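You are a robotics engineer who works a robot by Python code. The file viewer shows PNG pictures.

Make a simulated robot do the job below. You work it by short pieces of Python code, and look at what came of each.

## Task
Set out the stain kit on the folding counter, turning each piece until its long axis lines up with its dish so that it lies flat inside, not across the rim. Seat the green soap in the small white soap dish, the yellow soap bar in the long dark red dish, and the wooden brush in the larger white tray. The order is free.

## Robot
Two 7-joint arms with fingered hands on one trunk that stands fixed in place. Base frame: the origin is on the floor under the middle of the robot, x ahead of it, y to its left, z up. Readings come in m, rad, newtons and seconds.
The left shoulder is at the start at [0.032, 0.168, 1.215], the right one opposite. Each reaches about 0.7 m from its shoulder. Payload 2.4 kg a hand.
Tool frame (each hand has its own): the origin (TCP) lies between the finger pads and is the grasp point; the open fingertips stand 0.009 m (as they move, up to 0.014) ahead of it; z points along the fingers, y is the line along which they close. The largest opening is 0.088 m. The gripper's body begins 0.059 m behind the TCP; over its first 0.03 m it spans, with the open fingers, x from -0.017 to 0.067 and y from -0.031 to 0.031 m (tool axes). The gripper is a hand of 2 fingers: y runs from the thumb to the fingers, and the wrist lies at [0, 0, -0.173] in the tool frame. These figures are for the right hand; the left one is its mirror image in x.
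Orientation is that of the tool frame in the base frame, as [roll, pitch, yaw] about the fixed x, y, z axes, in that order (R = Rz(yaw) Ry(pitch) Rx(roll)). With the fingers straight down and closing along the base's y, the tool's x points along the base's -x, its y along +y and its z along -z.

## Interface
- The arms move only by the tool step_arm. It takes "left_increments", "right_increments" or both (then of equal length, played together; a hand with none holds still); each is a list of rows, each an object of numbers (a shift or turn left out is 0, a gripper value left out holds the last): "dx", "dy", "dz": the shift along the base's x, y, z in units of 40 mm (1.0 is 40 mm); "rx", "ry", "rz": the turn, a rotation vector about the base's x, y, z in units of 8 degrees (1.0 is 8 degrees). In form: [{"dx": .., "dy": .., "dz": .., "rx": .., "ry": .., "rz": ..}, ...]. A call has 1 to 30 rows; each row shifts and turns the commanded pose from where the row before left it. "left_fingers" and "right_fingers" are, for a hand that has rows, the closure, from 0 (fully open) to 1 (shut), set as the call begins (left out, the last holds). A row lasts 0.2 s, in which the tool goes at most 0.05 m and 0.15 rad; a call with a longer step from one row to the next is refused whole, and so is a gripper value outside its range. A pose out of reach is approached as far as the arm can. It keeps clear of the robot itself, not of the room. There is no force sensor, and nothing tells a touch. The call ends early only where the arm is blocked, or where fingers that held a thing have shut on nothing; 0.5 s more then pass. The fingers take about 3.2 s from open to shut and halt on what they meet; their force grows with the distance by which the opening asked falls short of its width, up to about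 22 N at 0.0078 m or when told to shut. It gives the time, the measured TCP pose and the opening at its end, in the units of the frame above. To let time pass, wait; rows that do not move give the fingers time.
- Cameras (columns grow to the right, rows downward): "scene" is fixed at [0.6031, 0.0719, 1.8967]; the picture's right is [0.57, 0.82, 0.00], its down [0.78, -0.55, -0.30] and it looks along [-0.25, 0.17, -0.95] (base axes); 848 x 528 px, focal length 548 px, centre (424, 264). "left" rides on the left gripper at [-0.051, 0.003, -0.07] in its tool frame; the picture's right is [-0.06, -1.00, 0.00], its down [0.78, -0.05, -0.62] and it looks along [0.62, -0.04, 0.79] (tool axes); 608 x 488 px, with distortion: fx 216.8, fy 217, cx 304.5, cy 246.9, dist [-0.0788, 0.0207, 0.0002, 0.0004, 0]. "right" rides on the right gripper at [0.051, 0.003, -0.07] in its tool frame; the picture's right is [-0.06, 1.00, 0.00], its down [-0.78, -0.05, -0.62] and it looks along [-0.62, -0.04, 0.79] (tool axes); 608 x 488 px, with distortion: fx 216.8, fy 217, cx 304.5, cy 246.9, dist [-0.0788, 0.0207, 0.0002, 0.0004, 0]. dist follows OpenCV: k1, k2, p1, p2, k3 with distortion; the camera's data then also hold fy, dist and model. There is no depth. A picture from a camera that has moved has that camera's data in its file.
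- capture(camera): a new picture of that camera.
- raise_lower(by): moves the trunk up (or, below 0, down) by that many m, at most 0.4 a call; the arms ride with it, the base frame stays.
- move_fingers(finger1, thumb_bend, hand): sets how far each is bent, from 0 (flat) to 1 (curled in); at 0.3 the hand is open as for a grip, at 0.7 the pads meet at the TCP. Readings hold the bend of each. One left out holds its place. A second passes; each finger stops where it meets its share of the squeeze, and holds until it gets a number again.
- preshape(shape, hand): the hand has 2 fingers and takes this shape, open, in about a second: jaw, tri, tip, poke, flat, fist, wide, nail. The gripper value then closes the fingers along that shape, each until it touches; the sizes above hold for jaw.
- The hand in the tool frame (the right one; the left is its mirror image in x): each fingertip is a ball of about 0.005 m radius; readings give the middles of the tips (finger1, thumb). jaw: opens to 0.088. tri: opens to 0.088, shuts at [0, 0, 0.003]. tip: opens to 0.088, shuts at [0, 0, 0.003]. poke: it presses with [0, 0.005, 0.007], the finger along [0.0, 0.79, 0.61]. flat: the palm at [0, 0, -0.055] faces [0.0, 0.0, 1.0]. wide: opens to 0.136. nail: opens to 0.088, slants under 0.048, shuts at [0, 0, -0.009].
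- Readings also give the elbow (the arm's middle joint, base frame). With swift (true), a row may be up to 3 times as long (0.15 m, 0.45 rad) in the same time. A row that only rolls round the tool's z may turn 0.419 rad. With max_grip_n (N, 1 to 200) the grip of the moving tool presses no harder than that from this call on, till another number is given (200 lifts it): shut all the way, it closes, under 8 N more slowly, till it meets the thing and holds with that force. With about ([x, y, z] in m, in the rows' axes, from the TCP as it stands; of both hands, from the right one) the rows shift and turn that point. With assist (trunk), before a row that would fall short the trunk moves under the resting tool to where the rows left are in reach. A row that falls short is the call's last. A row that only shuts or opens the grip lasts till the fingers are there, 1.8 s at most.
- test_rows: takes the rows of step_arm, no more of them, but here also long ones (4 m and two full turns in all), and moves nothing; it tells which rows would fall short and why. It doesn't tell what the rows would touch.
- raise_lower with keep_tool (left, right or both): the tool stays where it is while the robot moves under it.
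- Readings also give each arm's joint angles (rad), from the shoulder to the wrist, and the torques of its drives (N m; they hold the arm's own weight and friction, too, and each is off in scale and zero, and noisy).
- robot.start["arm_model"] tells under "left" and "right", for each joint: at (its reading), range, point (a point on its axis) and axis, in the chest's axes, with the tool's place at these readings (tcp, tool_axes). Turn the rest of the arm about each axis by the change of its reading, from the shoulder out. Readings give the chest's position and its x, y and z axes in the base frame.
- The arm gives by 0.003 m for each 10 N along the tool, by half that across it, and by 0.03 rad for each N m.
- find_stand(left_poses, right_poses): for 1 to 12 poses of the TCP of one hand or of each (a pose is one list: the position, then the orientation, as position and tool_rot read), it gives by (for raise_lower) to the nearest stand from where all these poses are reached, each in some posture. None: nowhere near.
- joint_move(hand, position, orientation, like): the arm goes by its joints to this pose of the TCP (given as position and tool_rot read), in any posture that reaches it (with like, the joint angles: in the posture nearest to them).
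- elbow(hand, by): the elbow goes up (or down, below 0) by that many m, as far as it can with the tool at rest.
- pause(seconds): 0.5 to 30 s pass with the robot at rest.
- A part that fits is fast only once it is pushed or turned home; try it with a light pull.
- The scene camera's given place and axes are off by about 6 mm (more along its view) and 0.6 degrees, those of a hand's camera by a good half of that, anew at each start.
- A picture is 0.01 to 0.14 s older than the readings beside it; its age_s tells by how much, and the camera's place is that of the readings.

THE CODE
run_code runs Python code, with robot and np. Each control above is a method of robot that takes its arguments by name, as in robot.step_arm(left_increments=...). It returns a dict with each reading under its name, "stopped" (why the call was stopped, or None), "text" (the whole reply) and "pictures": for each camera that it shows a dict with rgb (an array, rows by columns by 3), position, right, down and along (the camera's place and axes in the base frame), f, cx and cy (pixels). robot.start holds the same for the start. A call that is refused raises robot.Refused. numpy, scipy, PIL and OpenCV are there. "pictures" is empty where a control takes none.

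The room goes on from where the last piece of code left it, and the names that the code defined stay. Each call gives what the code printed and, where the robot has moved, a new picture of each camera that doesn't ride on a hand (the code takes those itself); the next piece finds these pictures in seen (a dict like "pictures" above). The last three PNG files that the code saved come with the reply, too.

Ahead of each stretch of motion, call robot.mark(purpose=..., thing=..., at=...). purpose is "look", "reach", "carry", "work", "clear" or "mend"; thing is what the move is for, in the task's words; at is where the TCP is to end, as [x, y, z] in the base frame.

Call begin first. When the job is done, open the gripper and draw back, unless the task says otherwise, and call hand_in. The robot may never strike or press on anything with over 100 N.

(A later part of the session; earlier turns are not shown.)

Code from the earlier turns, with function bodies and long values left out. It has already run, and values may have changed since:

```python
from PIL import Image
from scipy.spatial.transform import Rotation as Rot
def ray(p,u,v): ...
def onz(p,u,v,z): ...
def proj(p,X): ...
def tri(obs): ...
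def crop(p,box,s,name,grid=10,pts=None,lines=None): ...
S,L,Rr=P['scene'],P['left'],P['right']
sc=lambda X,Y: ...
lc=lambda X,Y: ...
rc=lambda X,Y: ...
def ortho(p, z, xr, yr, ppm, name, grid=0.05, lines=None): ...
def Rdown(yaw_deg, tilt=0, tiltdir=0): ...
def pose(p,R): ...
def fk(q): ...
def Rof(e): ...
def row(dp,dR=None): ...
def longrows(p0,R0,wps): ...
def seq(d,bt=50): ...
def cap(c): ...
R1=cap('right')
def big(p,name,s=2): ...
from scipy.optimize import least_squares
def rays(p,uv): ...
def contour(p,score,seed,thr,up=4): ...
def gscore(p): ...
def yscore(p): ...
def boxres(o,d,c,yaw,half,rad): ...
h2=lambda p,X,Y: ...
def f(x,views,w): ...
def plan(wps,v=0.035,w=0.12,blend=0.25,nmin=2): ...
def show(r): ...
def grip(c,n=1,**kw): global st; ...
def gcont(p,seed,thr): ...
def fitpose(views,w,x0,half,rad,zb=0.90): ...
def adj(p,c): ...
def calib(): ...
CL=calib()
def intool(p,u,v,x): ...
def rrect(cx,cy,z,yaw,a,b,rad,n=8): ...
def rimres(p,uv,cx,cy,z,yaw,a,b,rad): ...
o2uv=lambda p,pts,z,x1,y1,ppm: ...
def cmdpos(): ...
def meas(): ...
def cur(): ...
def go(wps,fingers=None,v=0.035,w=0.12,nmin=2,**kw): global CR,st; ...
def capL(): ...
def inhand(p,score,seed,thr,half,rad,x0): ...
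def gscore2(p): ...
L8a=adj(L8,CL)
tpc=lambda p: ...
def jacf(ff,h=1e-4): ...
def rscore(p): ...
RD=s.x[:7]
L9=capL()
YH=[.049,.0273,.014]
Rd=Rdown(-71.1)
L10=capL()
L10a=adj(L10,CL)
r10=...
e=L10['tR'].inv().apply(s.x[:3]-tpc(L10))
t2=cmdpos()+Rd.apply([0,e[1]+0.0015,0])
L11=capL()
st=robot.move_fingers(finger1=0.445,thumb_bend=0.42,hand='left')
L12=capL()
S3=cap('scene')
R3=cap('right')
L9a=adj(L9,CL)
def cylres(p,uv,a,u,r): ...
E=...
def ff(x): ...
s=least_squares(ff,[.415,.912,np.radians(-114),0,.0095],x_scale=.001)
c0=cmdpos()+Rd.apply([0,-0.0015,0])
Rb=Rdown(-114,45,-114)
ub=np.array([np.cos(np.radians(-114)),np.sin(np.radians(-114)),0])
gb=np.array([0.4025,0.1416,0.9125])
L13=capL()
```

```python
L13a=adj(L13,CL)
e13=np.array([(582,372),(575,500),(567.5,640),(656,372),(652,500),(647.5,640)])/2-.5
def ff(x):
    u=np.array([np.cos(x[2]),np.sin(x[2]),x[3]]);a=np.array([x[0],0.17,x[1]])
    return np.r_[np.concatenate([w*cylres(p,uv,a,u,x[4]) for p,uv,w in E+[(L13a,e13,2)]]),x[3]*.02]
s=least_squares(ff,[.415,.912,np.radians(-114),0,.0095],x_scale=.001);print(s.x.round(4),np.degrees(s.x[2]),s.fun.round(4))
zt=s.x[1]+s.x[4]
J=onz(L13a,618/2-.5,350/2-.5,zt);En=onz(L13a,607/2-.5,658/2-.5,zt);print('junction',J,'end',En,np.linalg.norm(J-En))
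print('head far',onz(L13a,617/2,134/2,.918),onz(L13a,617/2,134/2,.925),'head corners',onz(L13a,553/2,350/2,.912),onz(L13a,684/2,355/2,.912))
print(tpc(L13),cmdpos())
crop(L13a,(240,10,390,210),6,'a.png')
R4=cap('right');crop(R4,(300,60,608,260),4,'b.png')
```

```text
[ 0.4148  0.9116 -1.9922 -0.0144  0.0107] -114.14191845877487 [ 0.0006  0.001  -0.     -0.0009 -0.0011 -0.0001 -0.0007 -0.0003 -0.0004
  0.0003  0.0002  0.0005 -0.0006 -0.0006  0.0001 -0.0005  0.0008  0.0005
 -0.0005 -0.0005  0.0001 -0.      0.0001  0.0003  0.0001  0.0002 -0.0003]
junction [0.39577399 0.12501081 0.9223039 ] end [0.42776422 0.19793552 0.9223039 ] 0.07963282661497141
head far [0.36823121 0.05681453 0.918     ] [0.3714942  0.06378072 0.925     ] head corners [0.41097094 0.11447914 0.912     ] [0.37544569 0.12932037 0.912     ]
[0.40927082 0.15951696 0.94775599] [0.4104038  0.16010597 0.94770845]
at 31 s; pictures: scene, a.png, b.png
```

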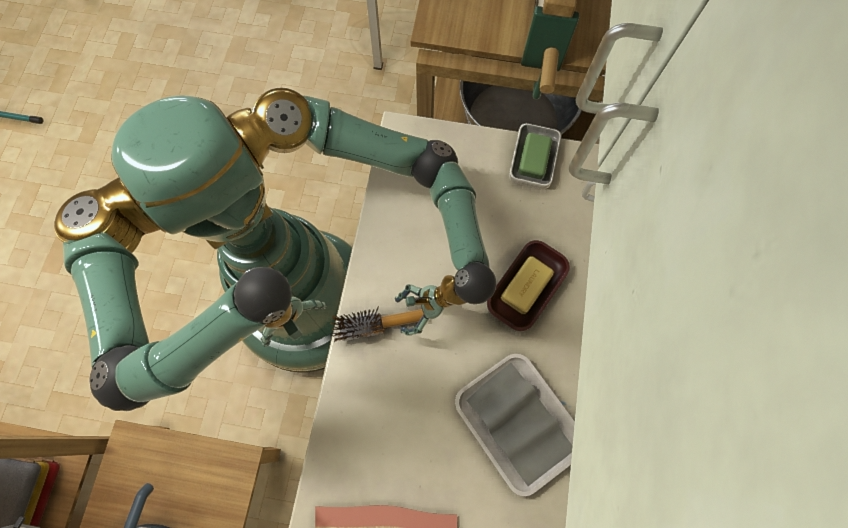

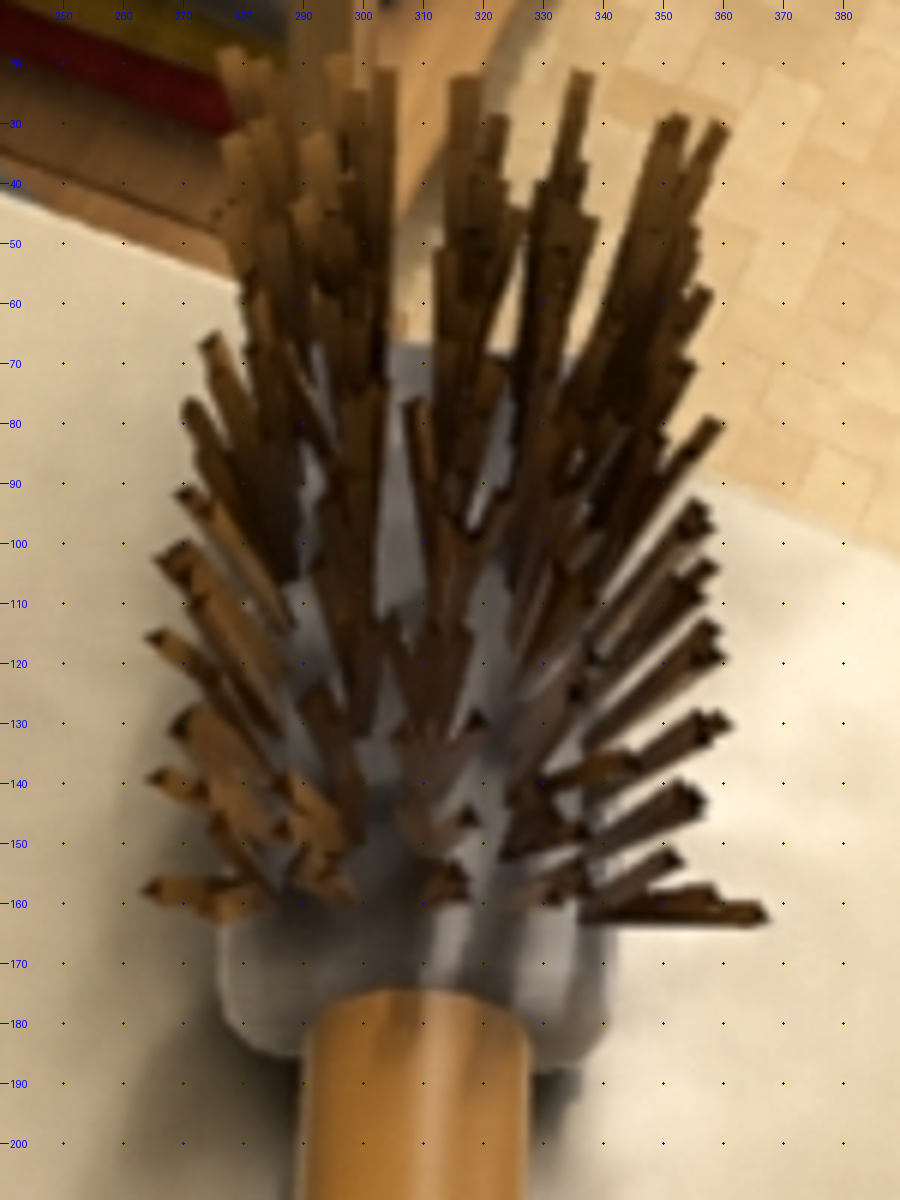

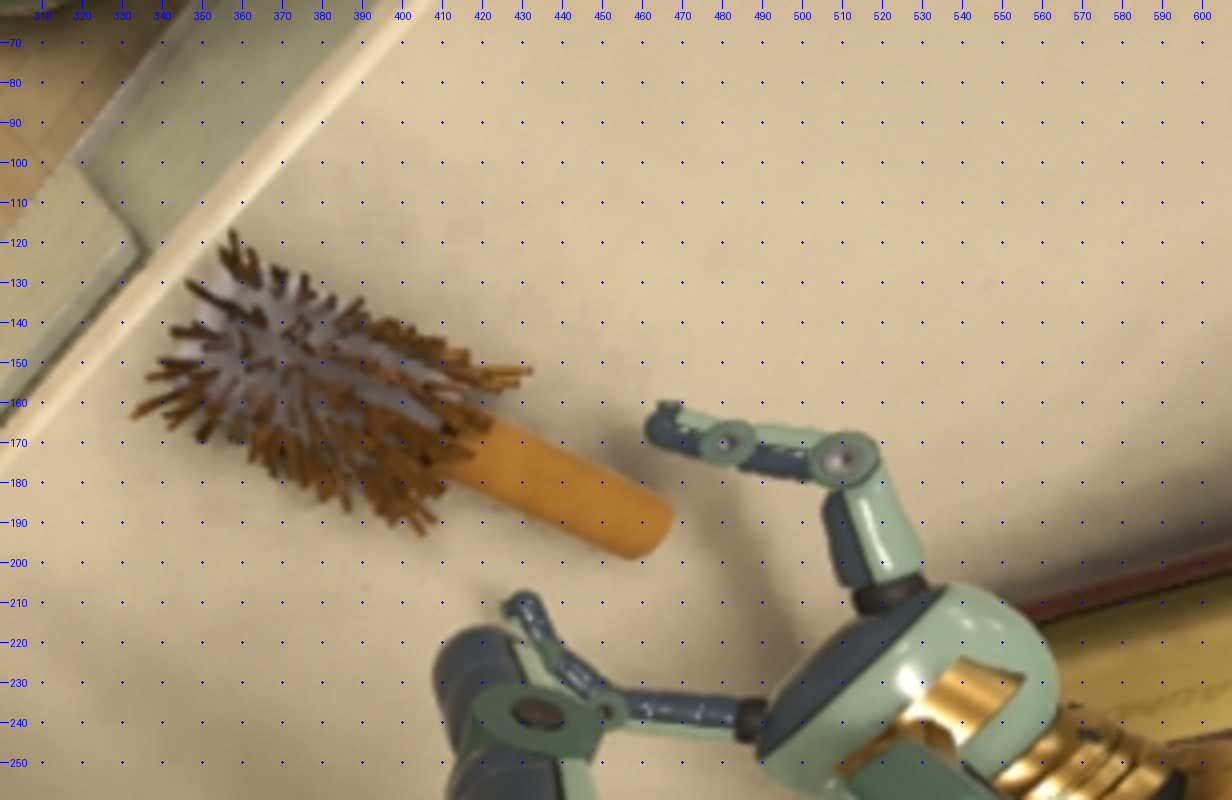

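```python
gb=np.array([0.3955,0.125,0.9122])-0.0155*ub
robot.mark(purpose='reach',thing='wooden brush',at=list(gb))
go([(gb-0.004*ub+[0,0,.012],Rb),(gb,Rb)],v=0.018)
L14=capL()
grip(1.0,max_grip_n=20)
L15=capL();print(st['left_bend']);crop(L14,(140,0,480,400),3,'a.png');crop(L15,(140,0,480,400),3,'b.png')
R5=cap('right');crop(R5,(300,80,560,260),5,'c.png')
```

```text
t 32.1 stopped None pos [0.4008, 0.1391, 0.9126] z [-0.288 -0.642 -0.71 ] yaw -114.1 w 0.0452 tips [[0.0006, 0.0272, 0.0037], [-0.0002, -0.0279, 0.0025]] q [1.098, 0.829, -0.908, 1.525, 1.953, -1.623, 0.208] tq [8.09, 3.25, 3.41, 1.3, 0.22, 0.1, 0.02] elbow [0.2196, 0.3582, 0.9995] chest [0.0294, 0.0016, 1.096]
t 34.0 stopped None pos [0.4008, 0.1392, 0.9127] z [-0.288 -0.642 -0.71 ] yaw -114.1 w 0.0187 tips [[0.0005, 0.0138, 0.0031], [-0.0002, -0.0121, 0.0019]] q [1.098, 0.829, -0.908, 1.525, 1.955, -1.623, 0.209] tq [8.32, 2.98, 3.45, 1.22, 0.25, 0.06, -0.02] elbow [0.2196, 0.3582, 0.9995] chest [0.0294, 0.0016, 1.096]
[0.63, 0.63]
at 34 s; pictures: scene, a.png, b.png, c.png
```

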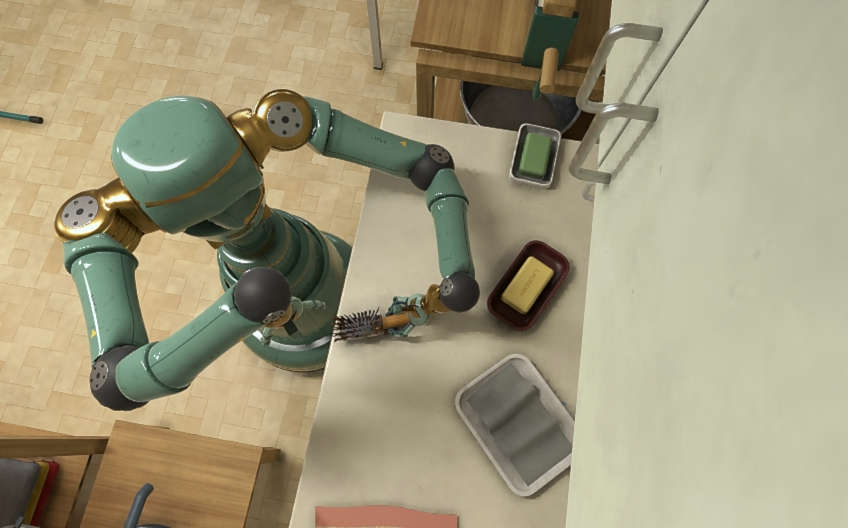

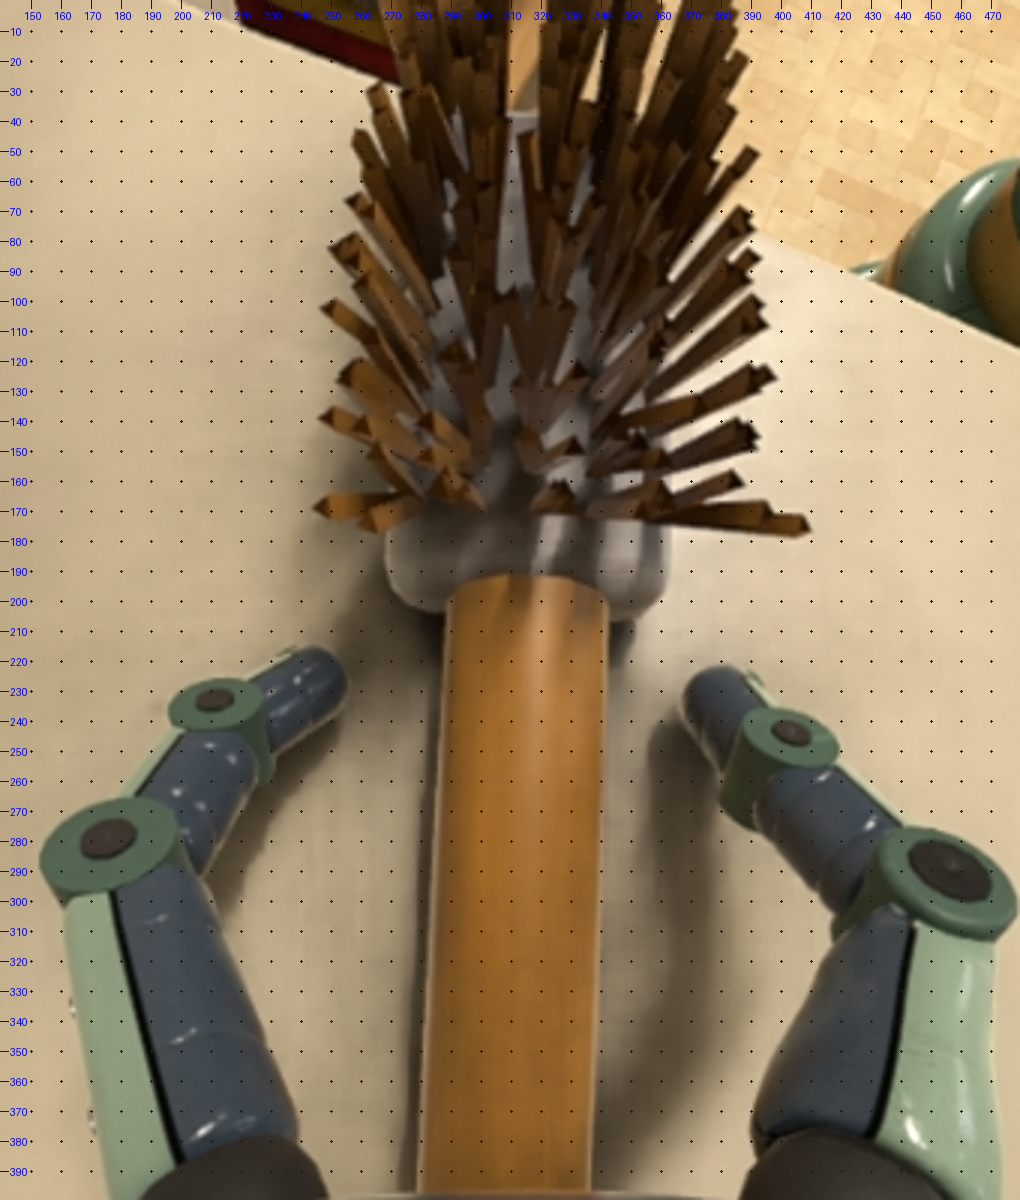

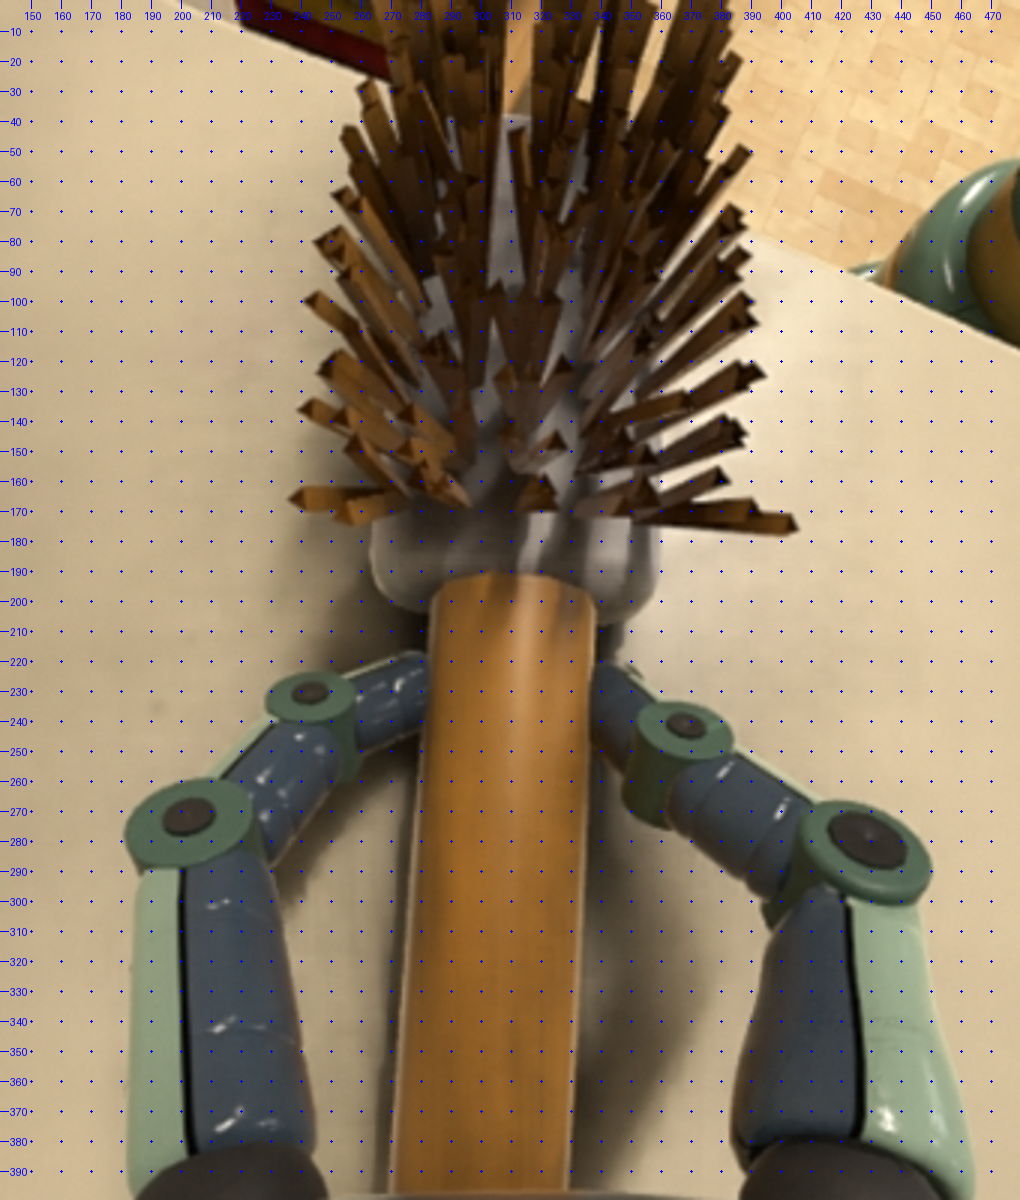

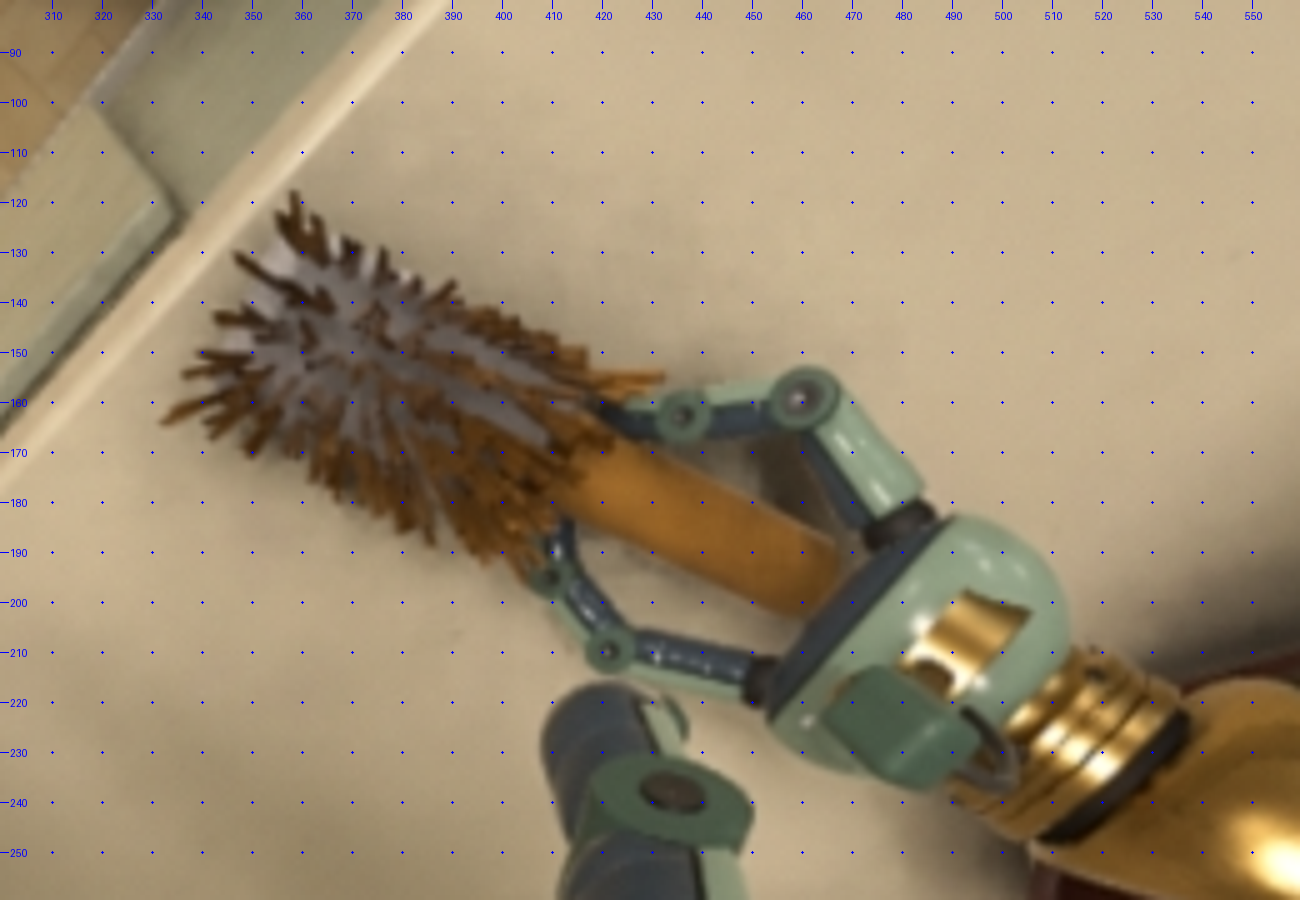

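```python
print('head far',tri([(L13a,308.5,66.7),(adj(L14,CL),313,36.7)]))
tS=np.array([(515,353.3),(490,366),(470,380),(455,400),(460,418),(480,447),(500,476),(512,492),(524,496),(537,491.5),(555,477.5),(568,467),(572,417),(555,394.5),(535,368),(526,357)])
t13=np.array([(5,705),(35,719),(60,748),(75,815),(90,895),(102,965)])/2-.5
tR=np.array([(790,467),(765,473),(751,495),(742,545),(735,582),(745,595),(790,595)])/2-.5
tR1=np.array([(800,558),(780,600),(758,665),(768,679),(930,544),(955,546),(965,560),(945,600)])/2-.5
ff=lambda x:np.r_[rimres(L13a,t13,*x[:7]),rimres(S,tS,x[0]+x[7],x[1]+x[8],*x[2:7]),.4*rimres(Rr,tR,x[0]+x[9],x[1]+x[10],*x[2:7]),.4*rimres(R1,tR1,x[0]+x[9],x[1]+x[10],*x[2:7]),(x[7:9]-[0.001,-.003])*.5,x[9:]*.1]
s=least_squares(ff,[.678,.222,.92,0,.102,.078,.025,0,0,0,0],x_scale=.001,loss='soft_l1',f_scale=.001);print(np.round(s.x,4).tolist(),np.degrees(s.x[3]),s.fun.std());TR=s.x[:7]
robot.mark(purpose='carry',thing='wooden brush',at=[TR[0]-.016,TR[1],0.918])
go([(gb+[0,0,.02],Rb),(gb+[0.015,0.002,.05],Rdown(-110,45,-110))],v=0.018)
L16=capL();crop(L16,(140,0,480,400),3,'a.png')
R6=cap('right');crop(R6,(300,80,608,330),4,'b.png')
```

```text
head far (array([0.367 , 0.0548, 0.916 ]), [0.0002, 0.0002])
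[0.6747, 0.2222, 0.9142, -0.0056, 0.105, 0.0798, 0.0343, 0.0018, -0.0016, -0.0009, 0.0006] -0.3182038842486397 0.0005113511606853373
t 35.6 stopped None pos [0.4176, 0.141, 0.9618] z [-0.242 -0.669 -0.703] yaw -109.9 w 0.0186 tips [[0.0005, 0.0138, 0.0031], [-0.0002, -0.0121, 0.0019]] q [1.201, 0.815, -0.866, 1.494, 1.993, -1.674, 0.328] tq [9.03, 1.86, 3.49, 1.05, 0.25, 0.14, -0.03] elbow [0.2323, 0.3503, 1.0205] chest [0.0295, 0.0016, 1.096]
at 36 s; pictures: scene, a.png, b.png
```

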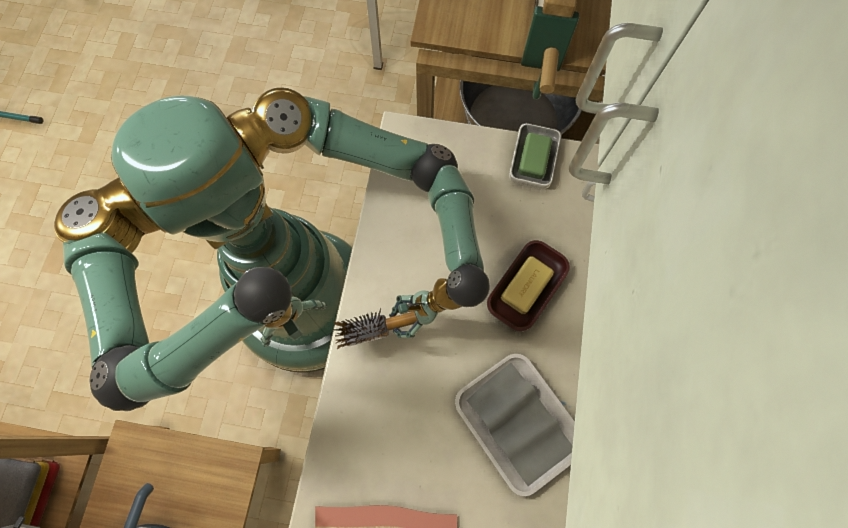

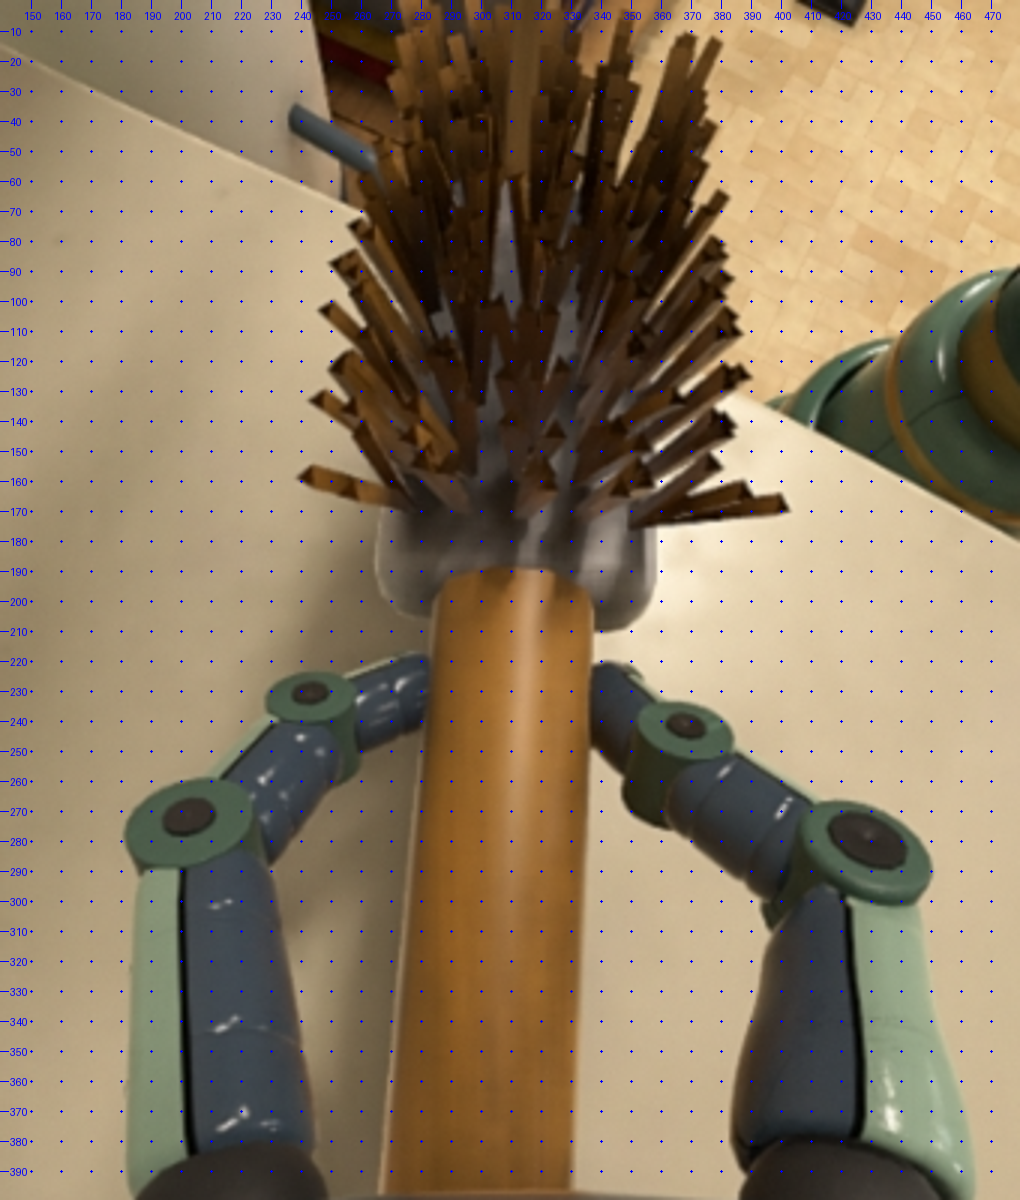

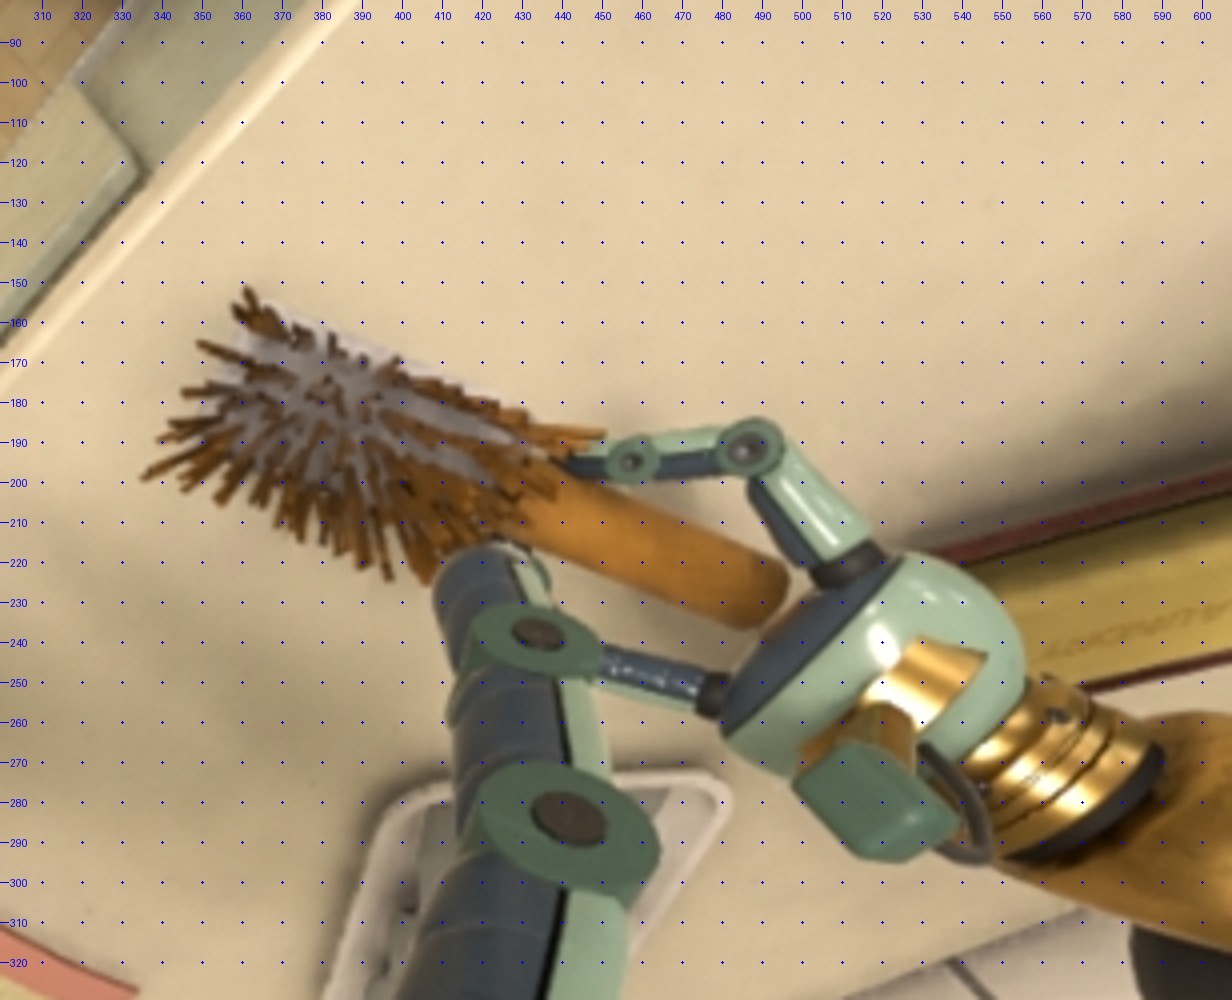

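```python
L16b=capL()
HF=np.array([0.367,0.0548,0.916]);hf=L15['tR'].inv().apply(HF-tpc(L15));piv=np.array([0,0,0.0025])
for a in [0,4,8,10,12,16,20,25]:
    q=Rot.from_euler('y',a,degrees=True).apply(hf-piv)+piv
    print(a,proj(adj(L16,CL),tpc(L16)+L16['tR'].apply(q)).round(1),L16['tR'].apply(q).round(4))
a=crop(L15,(260,0,370,120),5,None);b=crop(L16,(260,0,370,120),5,None);c=crop(L16b,(260,0,370,120),5,None)
Image.fromarray(np.hstack([a,b,c])).save('a.png')
crop(R6,(370,255,500,350),9,'b.png')
```

```text
0 [[312.   36.9]] [-0.027  -0.0864  0.0046]
4 [[310.9  50. ]] [-0.0271 -0.0866 -0.0016]
8 [[310.   62.4]] [-0.027  -0.0864 -0.0078]
10 [[309.6  68.4]] [-0.0269 -0.0862 -0.0109]
12 [[309.2  74.2]] [-0.0268 -0.0858 -0.014 ]
16 [[308.4  85.3]] [-0.0264 -0.0848 -0.0201]
20 [[307.6  96. ]] [-0.0259 -0.0834 -0.0261]
25 [[306.7 108.8]] [-0.0251 -0.0811 -0.0335]
at 36 s; pictures: a.png, b.png
```

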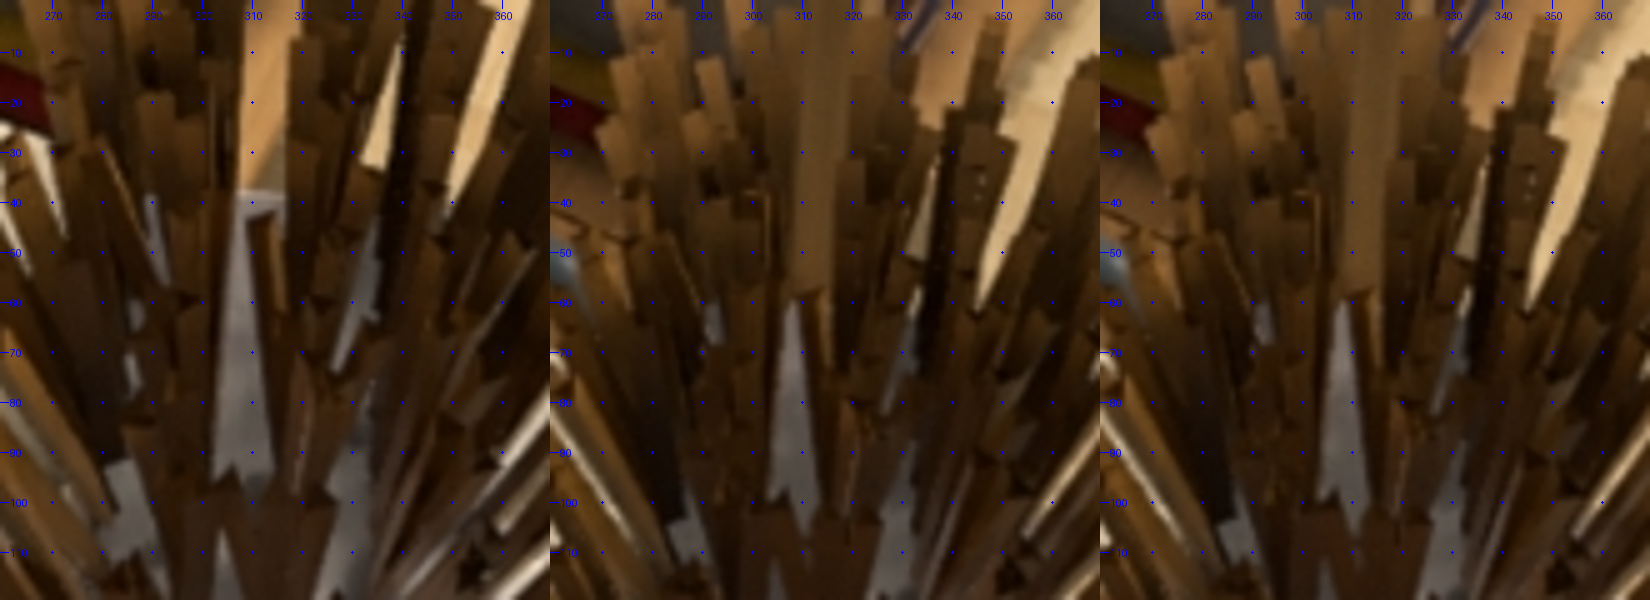

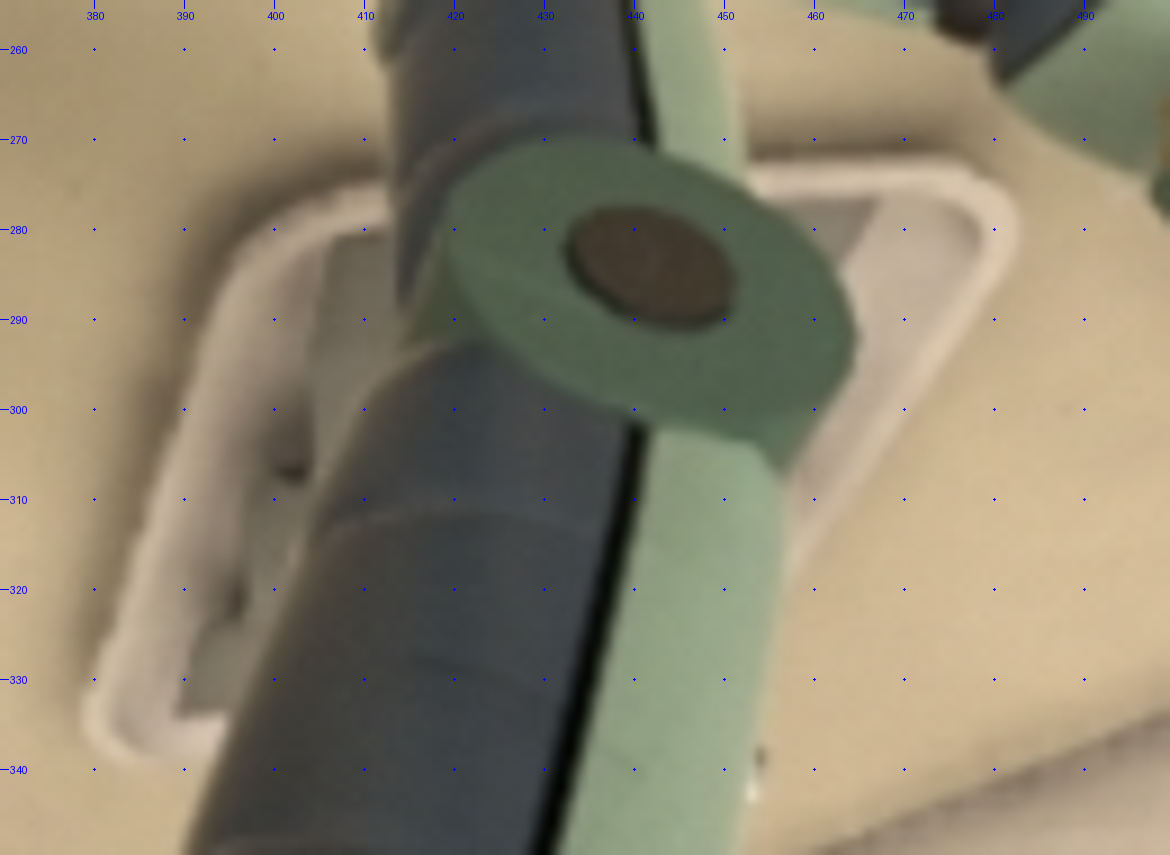

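```python
robot.mark(purpose='carry',thing='wooden brush',at=[0.660,0.222,0.92])
Rt_=Rdown(-0.3,52,-0.3)
go([((0.47,0.138,0.972),Rdown(-86,49,-86)),((0.535,0.146,0.975),Rdown(-58,52,-58)),((0.60,0.172,0.975),Rdown(-30,52,-30)),((0.648,0.21,0.972),Rdown(-6,52,-6)),((0.660,0.222,0.960),Rt_)],v=0.03,w=0.125)
L17=capL();big(L17,'a.png')
crop(adj(L17,CL),(100,0,520,420),3,'b.png',lines=[rrect(*TR)])
R7=cap('right');crop(R7,(360,200,560,350),6,'c.png')
```

```text
t 39.4 stopped None pos [0.6603, 0.2223, 0.9599] z [ 0.788 -0.    -0.616] yaw -0.3 w 0.0186 tips [[0.0005, 0.0138, 0.0031], [-0.0002, -0.0121, 0.0019]] q [1.356, 0.552, -1.007, 1.045, 0.764, -0.918, 2.03] tq [10.69, 1.66, 2.84, 1.64, -0.17, 0.38, -0.01] elbow [0.2796, 0.2891, 1.0355] chest [0.0292, -0.0001, 1.0959]
at 39 s; pictures: scene, a.png, b.png, c.png
```

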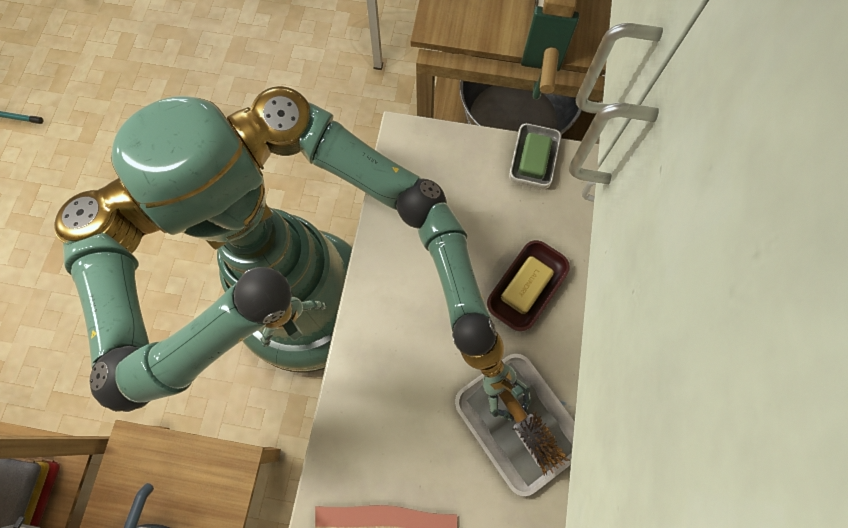

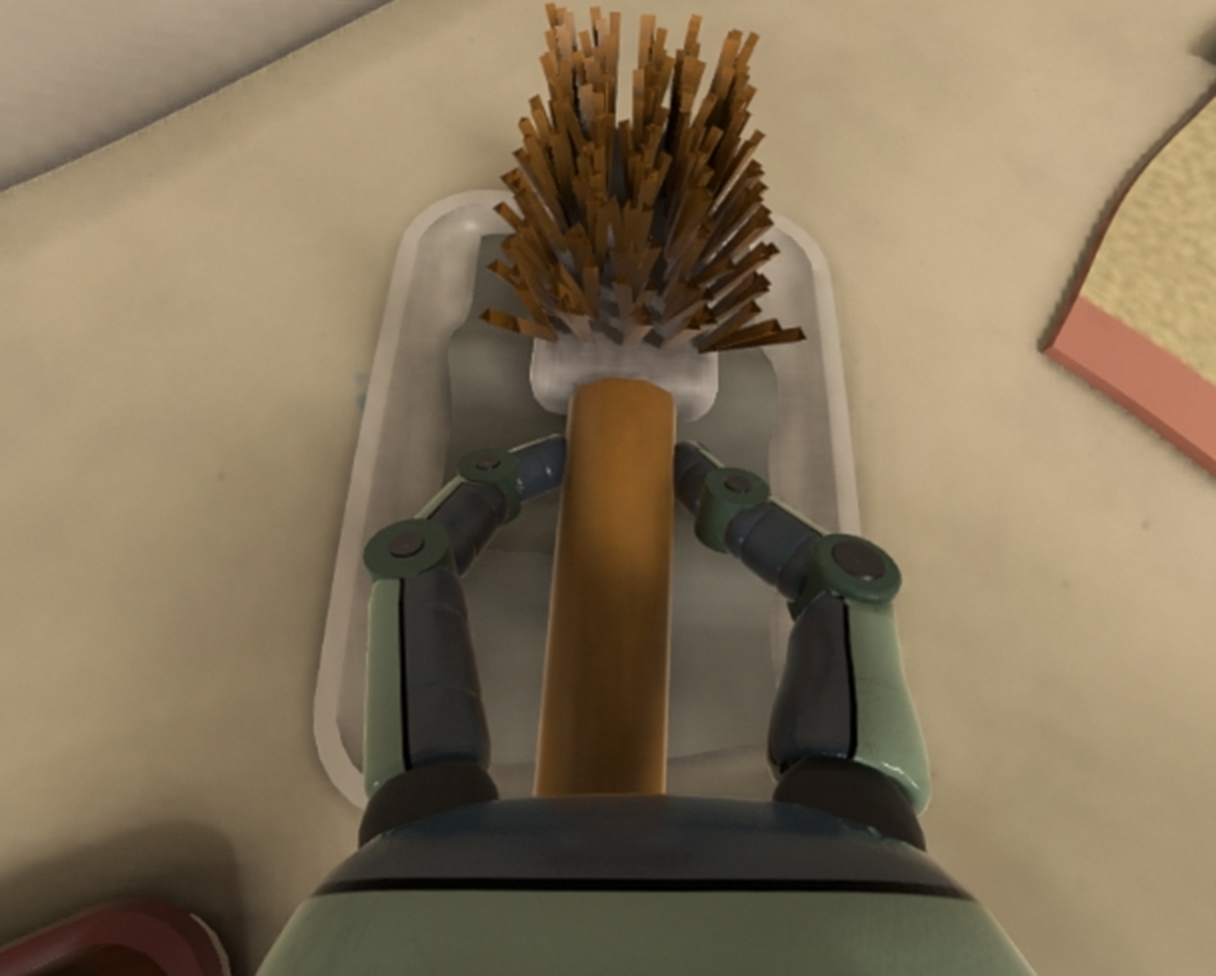

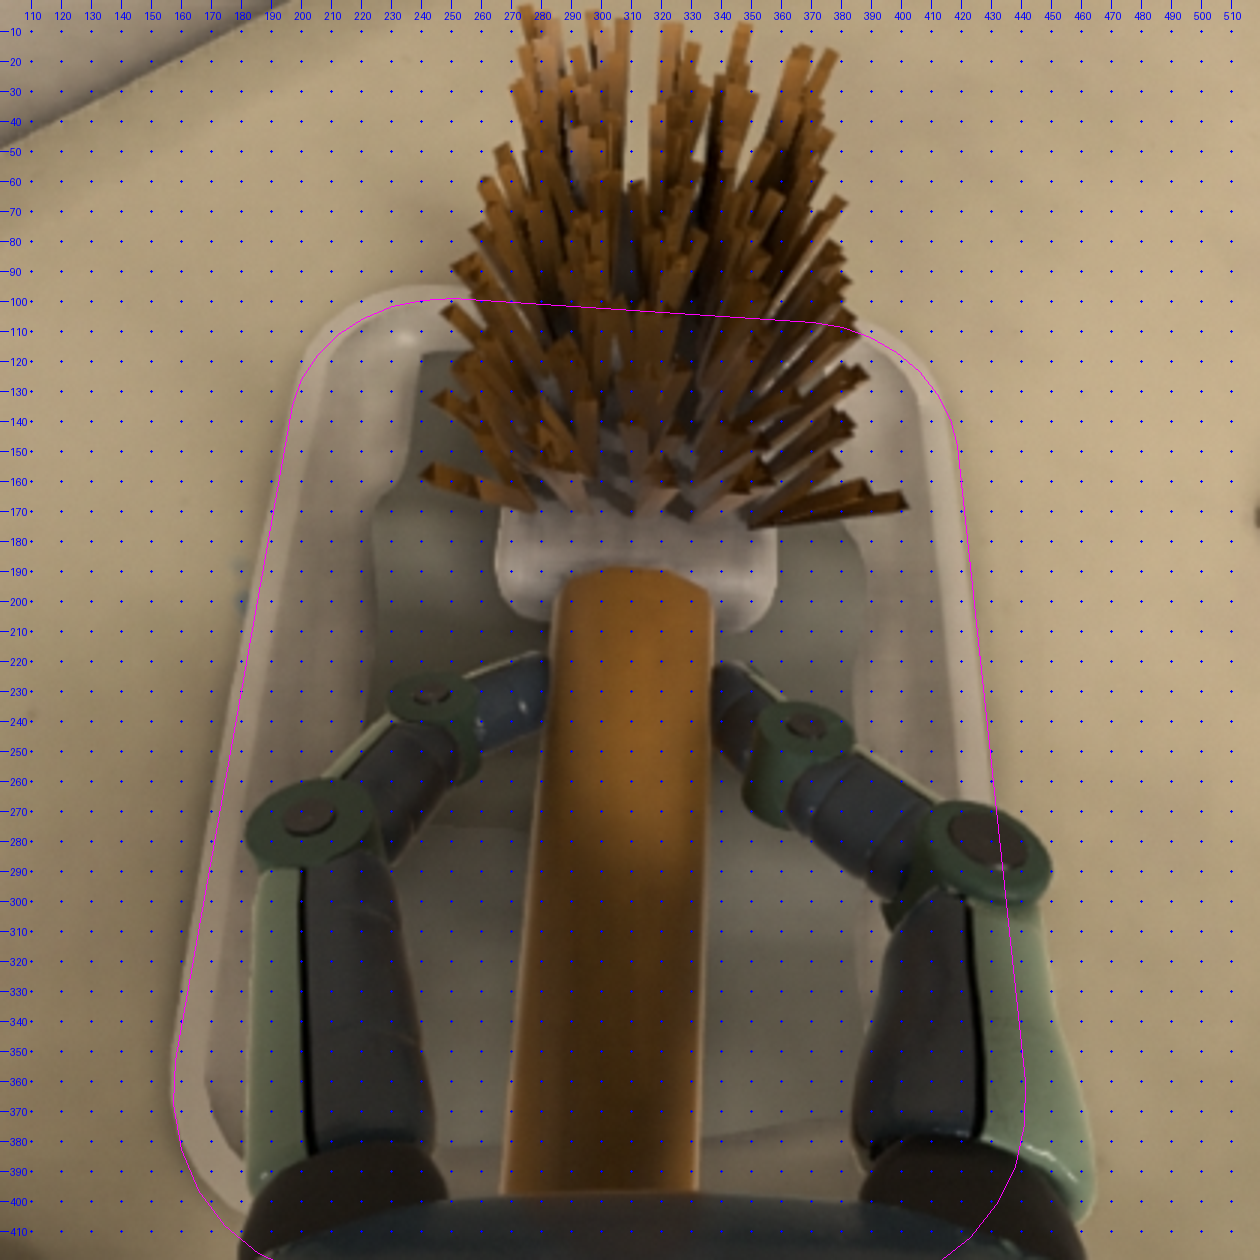

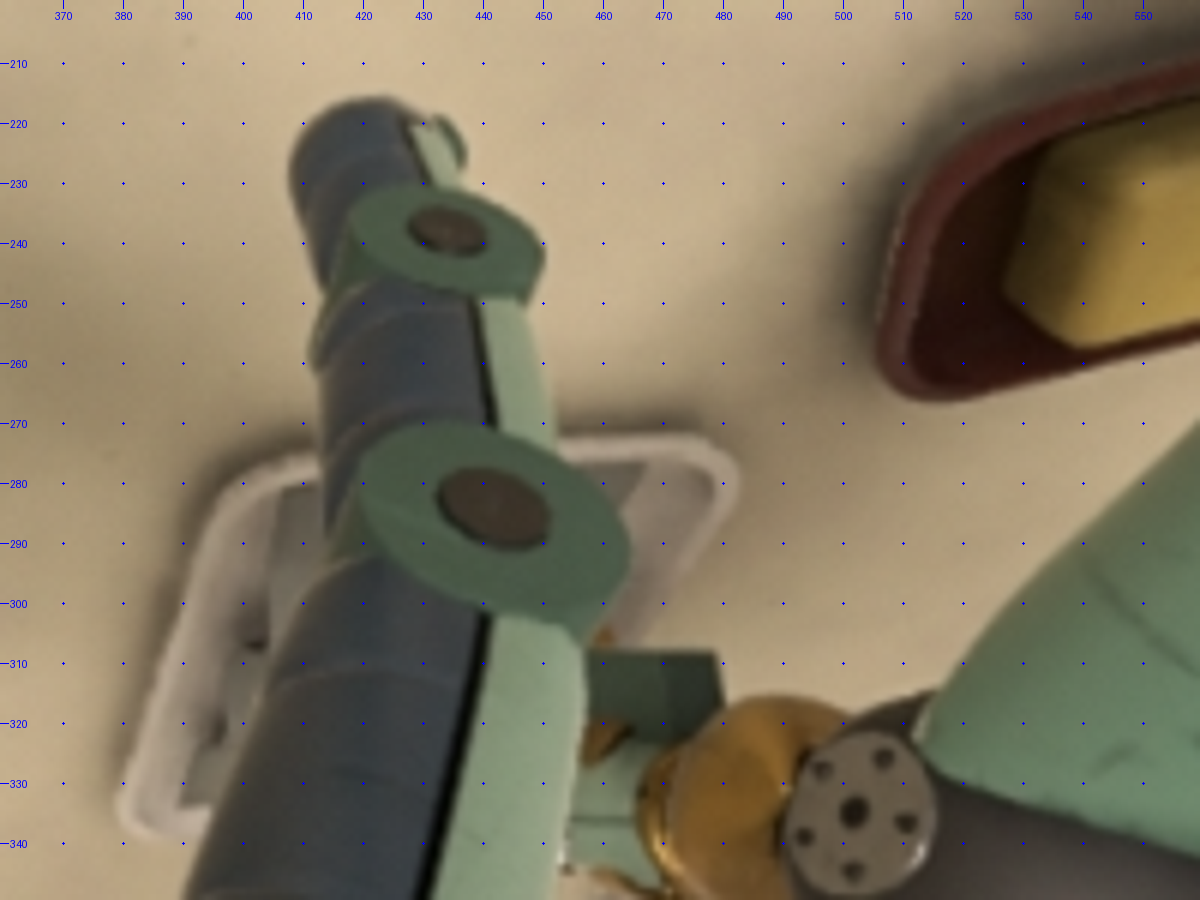

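```python
L17a=adj(L17,CL)
t17=np.array([(252,95),(235,95),(215,102),(202,118),(196,140),(186,190),(176,245),(166,300),(157,355),(159,380),(170,398),(388,106),(405,118),(415,137),(420,180),(426,230),(430,263)])
ff=lambda x:np.r_[2*rimres(L17a,t17,*x[:7]),rimres(L13a,t13,*x[:7]),rimres(S,tS,x[0]+x[7],x[1]+x[8],*x[2:7]),(x[7:9]-[0.001,-.003])*.3]
s=least_squares(ff,list(TR)+[0,0],x_scale=.001,loss='soft_l1',f_scale=.001);print(np.round(s.x,4).tolist(),np.degrees(s.x[3]),s.fun.std());TR=s.x[:7]
print('cloth far corner',tri([(L17a,239.5,117.5),(S,574,450)]),tpc(L17))
tb=np.array([TR[0]-0.015,TR[1],0.926]);assert np.linalg.norm(tb[:2]-[.661,.223])<.008
robot.mark(purpose='carry',thing='wooden brush',at=[tb[0],tb[1],0.92])
go([(tb+[0,0,.015],Rt_),(tb,Rt_)],v=0.014)
L18=capL();crop(adj(L18,CL),(80,0,540,420),3,'a.png',lines=[rrect(*TR)])
R8=cap('right')
Image.fromarray(np.hstack([crop(R7,(370,265,430,345),9,None),crop(R8,(370,265,430,345),9,None)])).save('b.png')
```

```text
[0.6796, 0.2231, 0.9123, -0.0081, 0.1062, 0.0797, 0.0292, -0.0031, -0.0022] -0.46308647822265986 0.0011951997561767077
cloth far corner (array([0.7665, 0.2721, 0.9097]), [0.0027, 0.0027]) [0.66117621 0.22202171 0.95962492]
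t 41.1 stopped None pos [0.6639, 0.2232, 0.926] z [ 0.788 -0.002 -0.616] yaw -0.4 w 0.0186 tips [[0.0005, 0.0138, 0.0031], [-0.0002, -0.0121, 0.0019]] q [1.318, 0.529, -1.045, 0.976, 0.757, -0.82, 2.035] tq [10.86, 1.62, 2.96, 1.47, -0.11, 0.29, 0.0] elbow [0.2801, 0.2834, 1.0204] chest [0.0297, 0.0005, 1.0977]
at 41 s; pictures: scene, a.png, b.png
```

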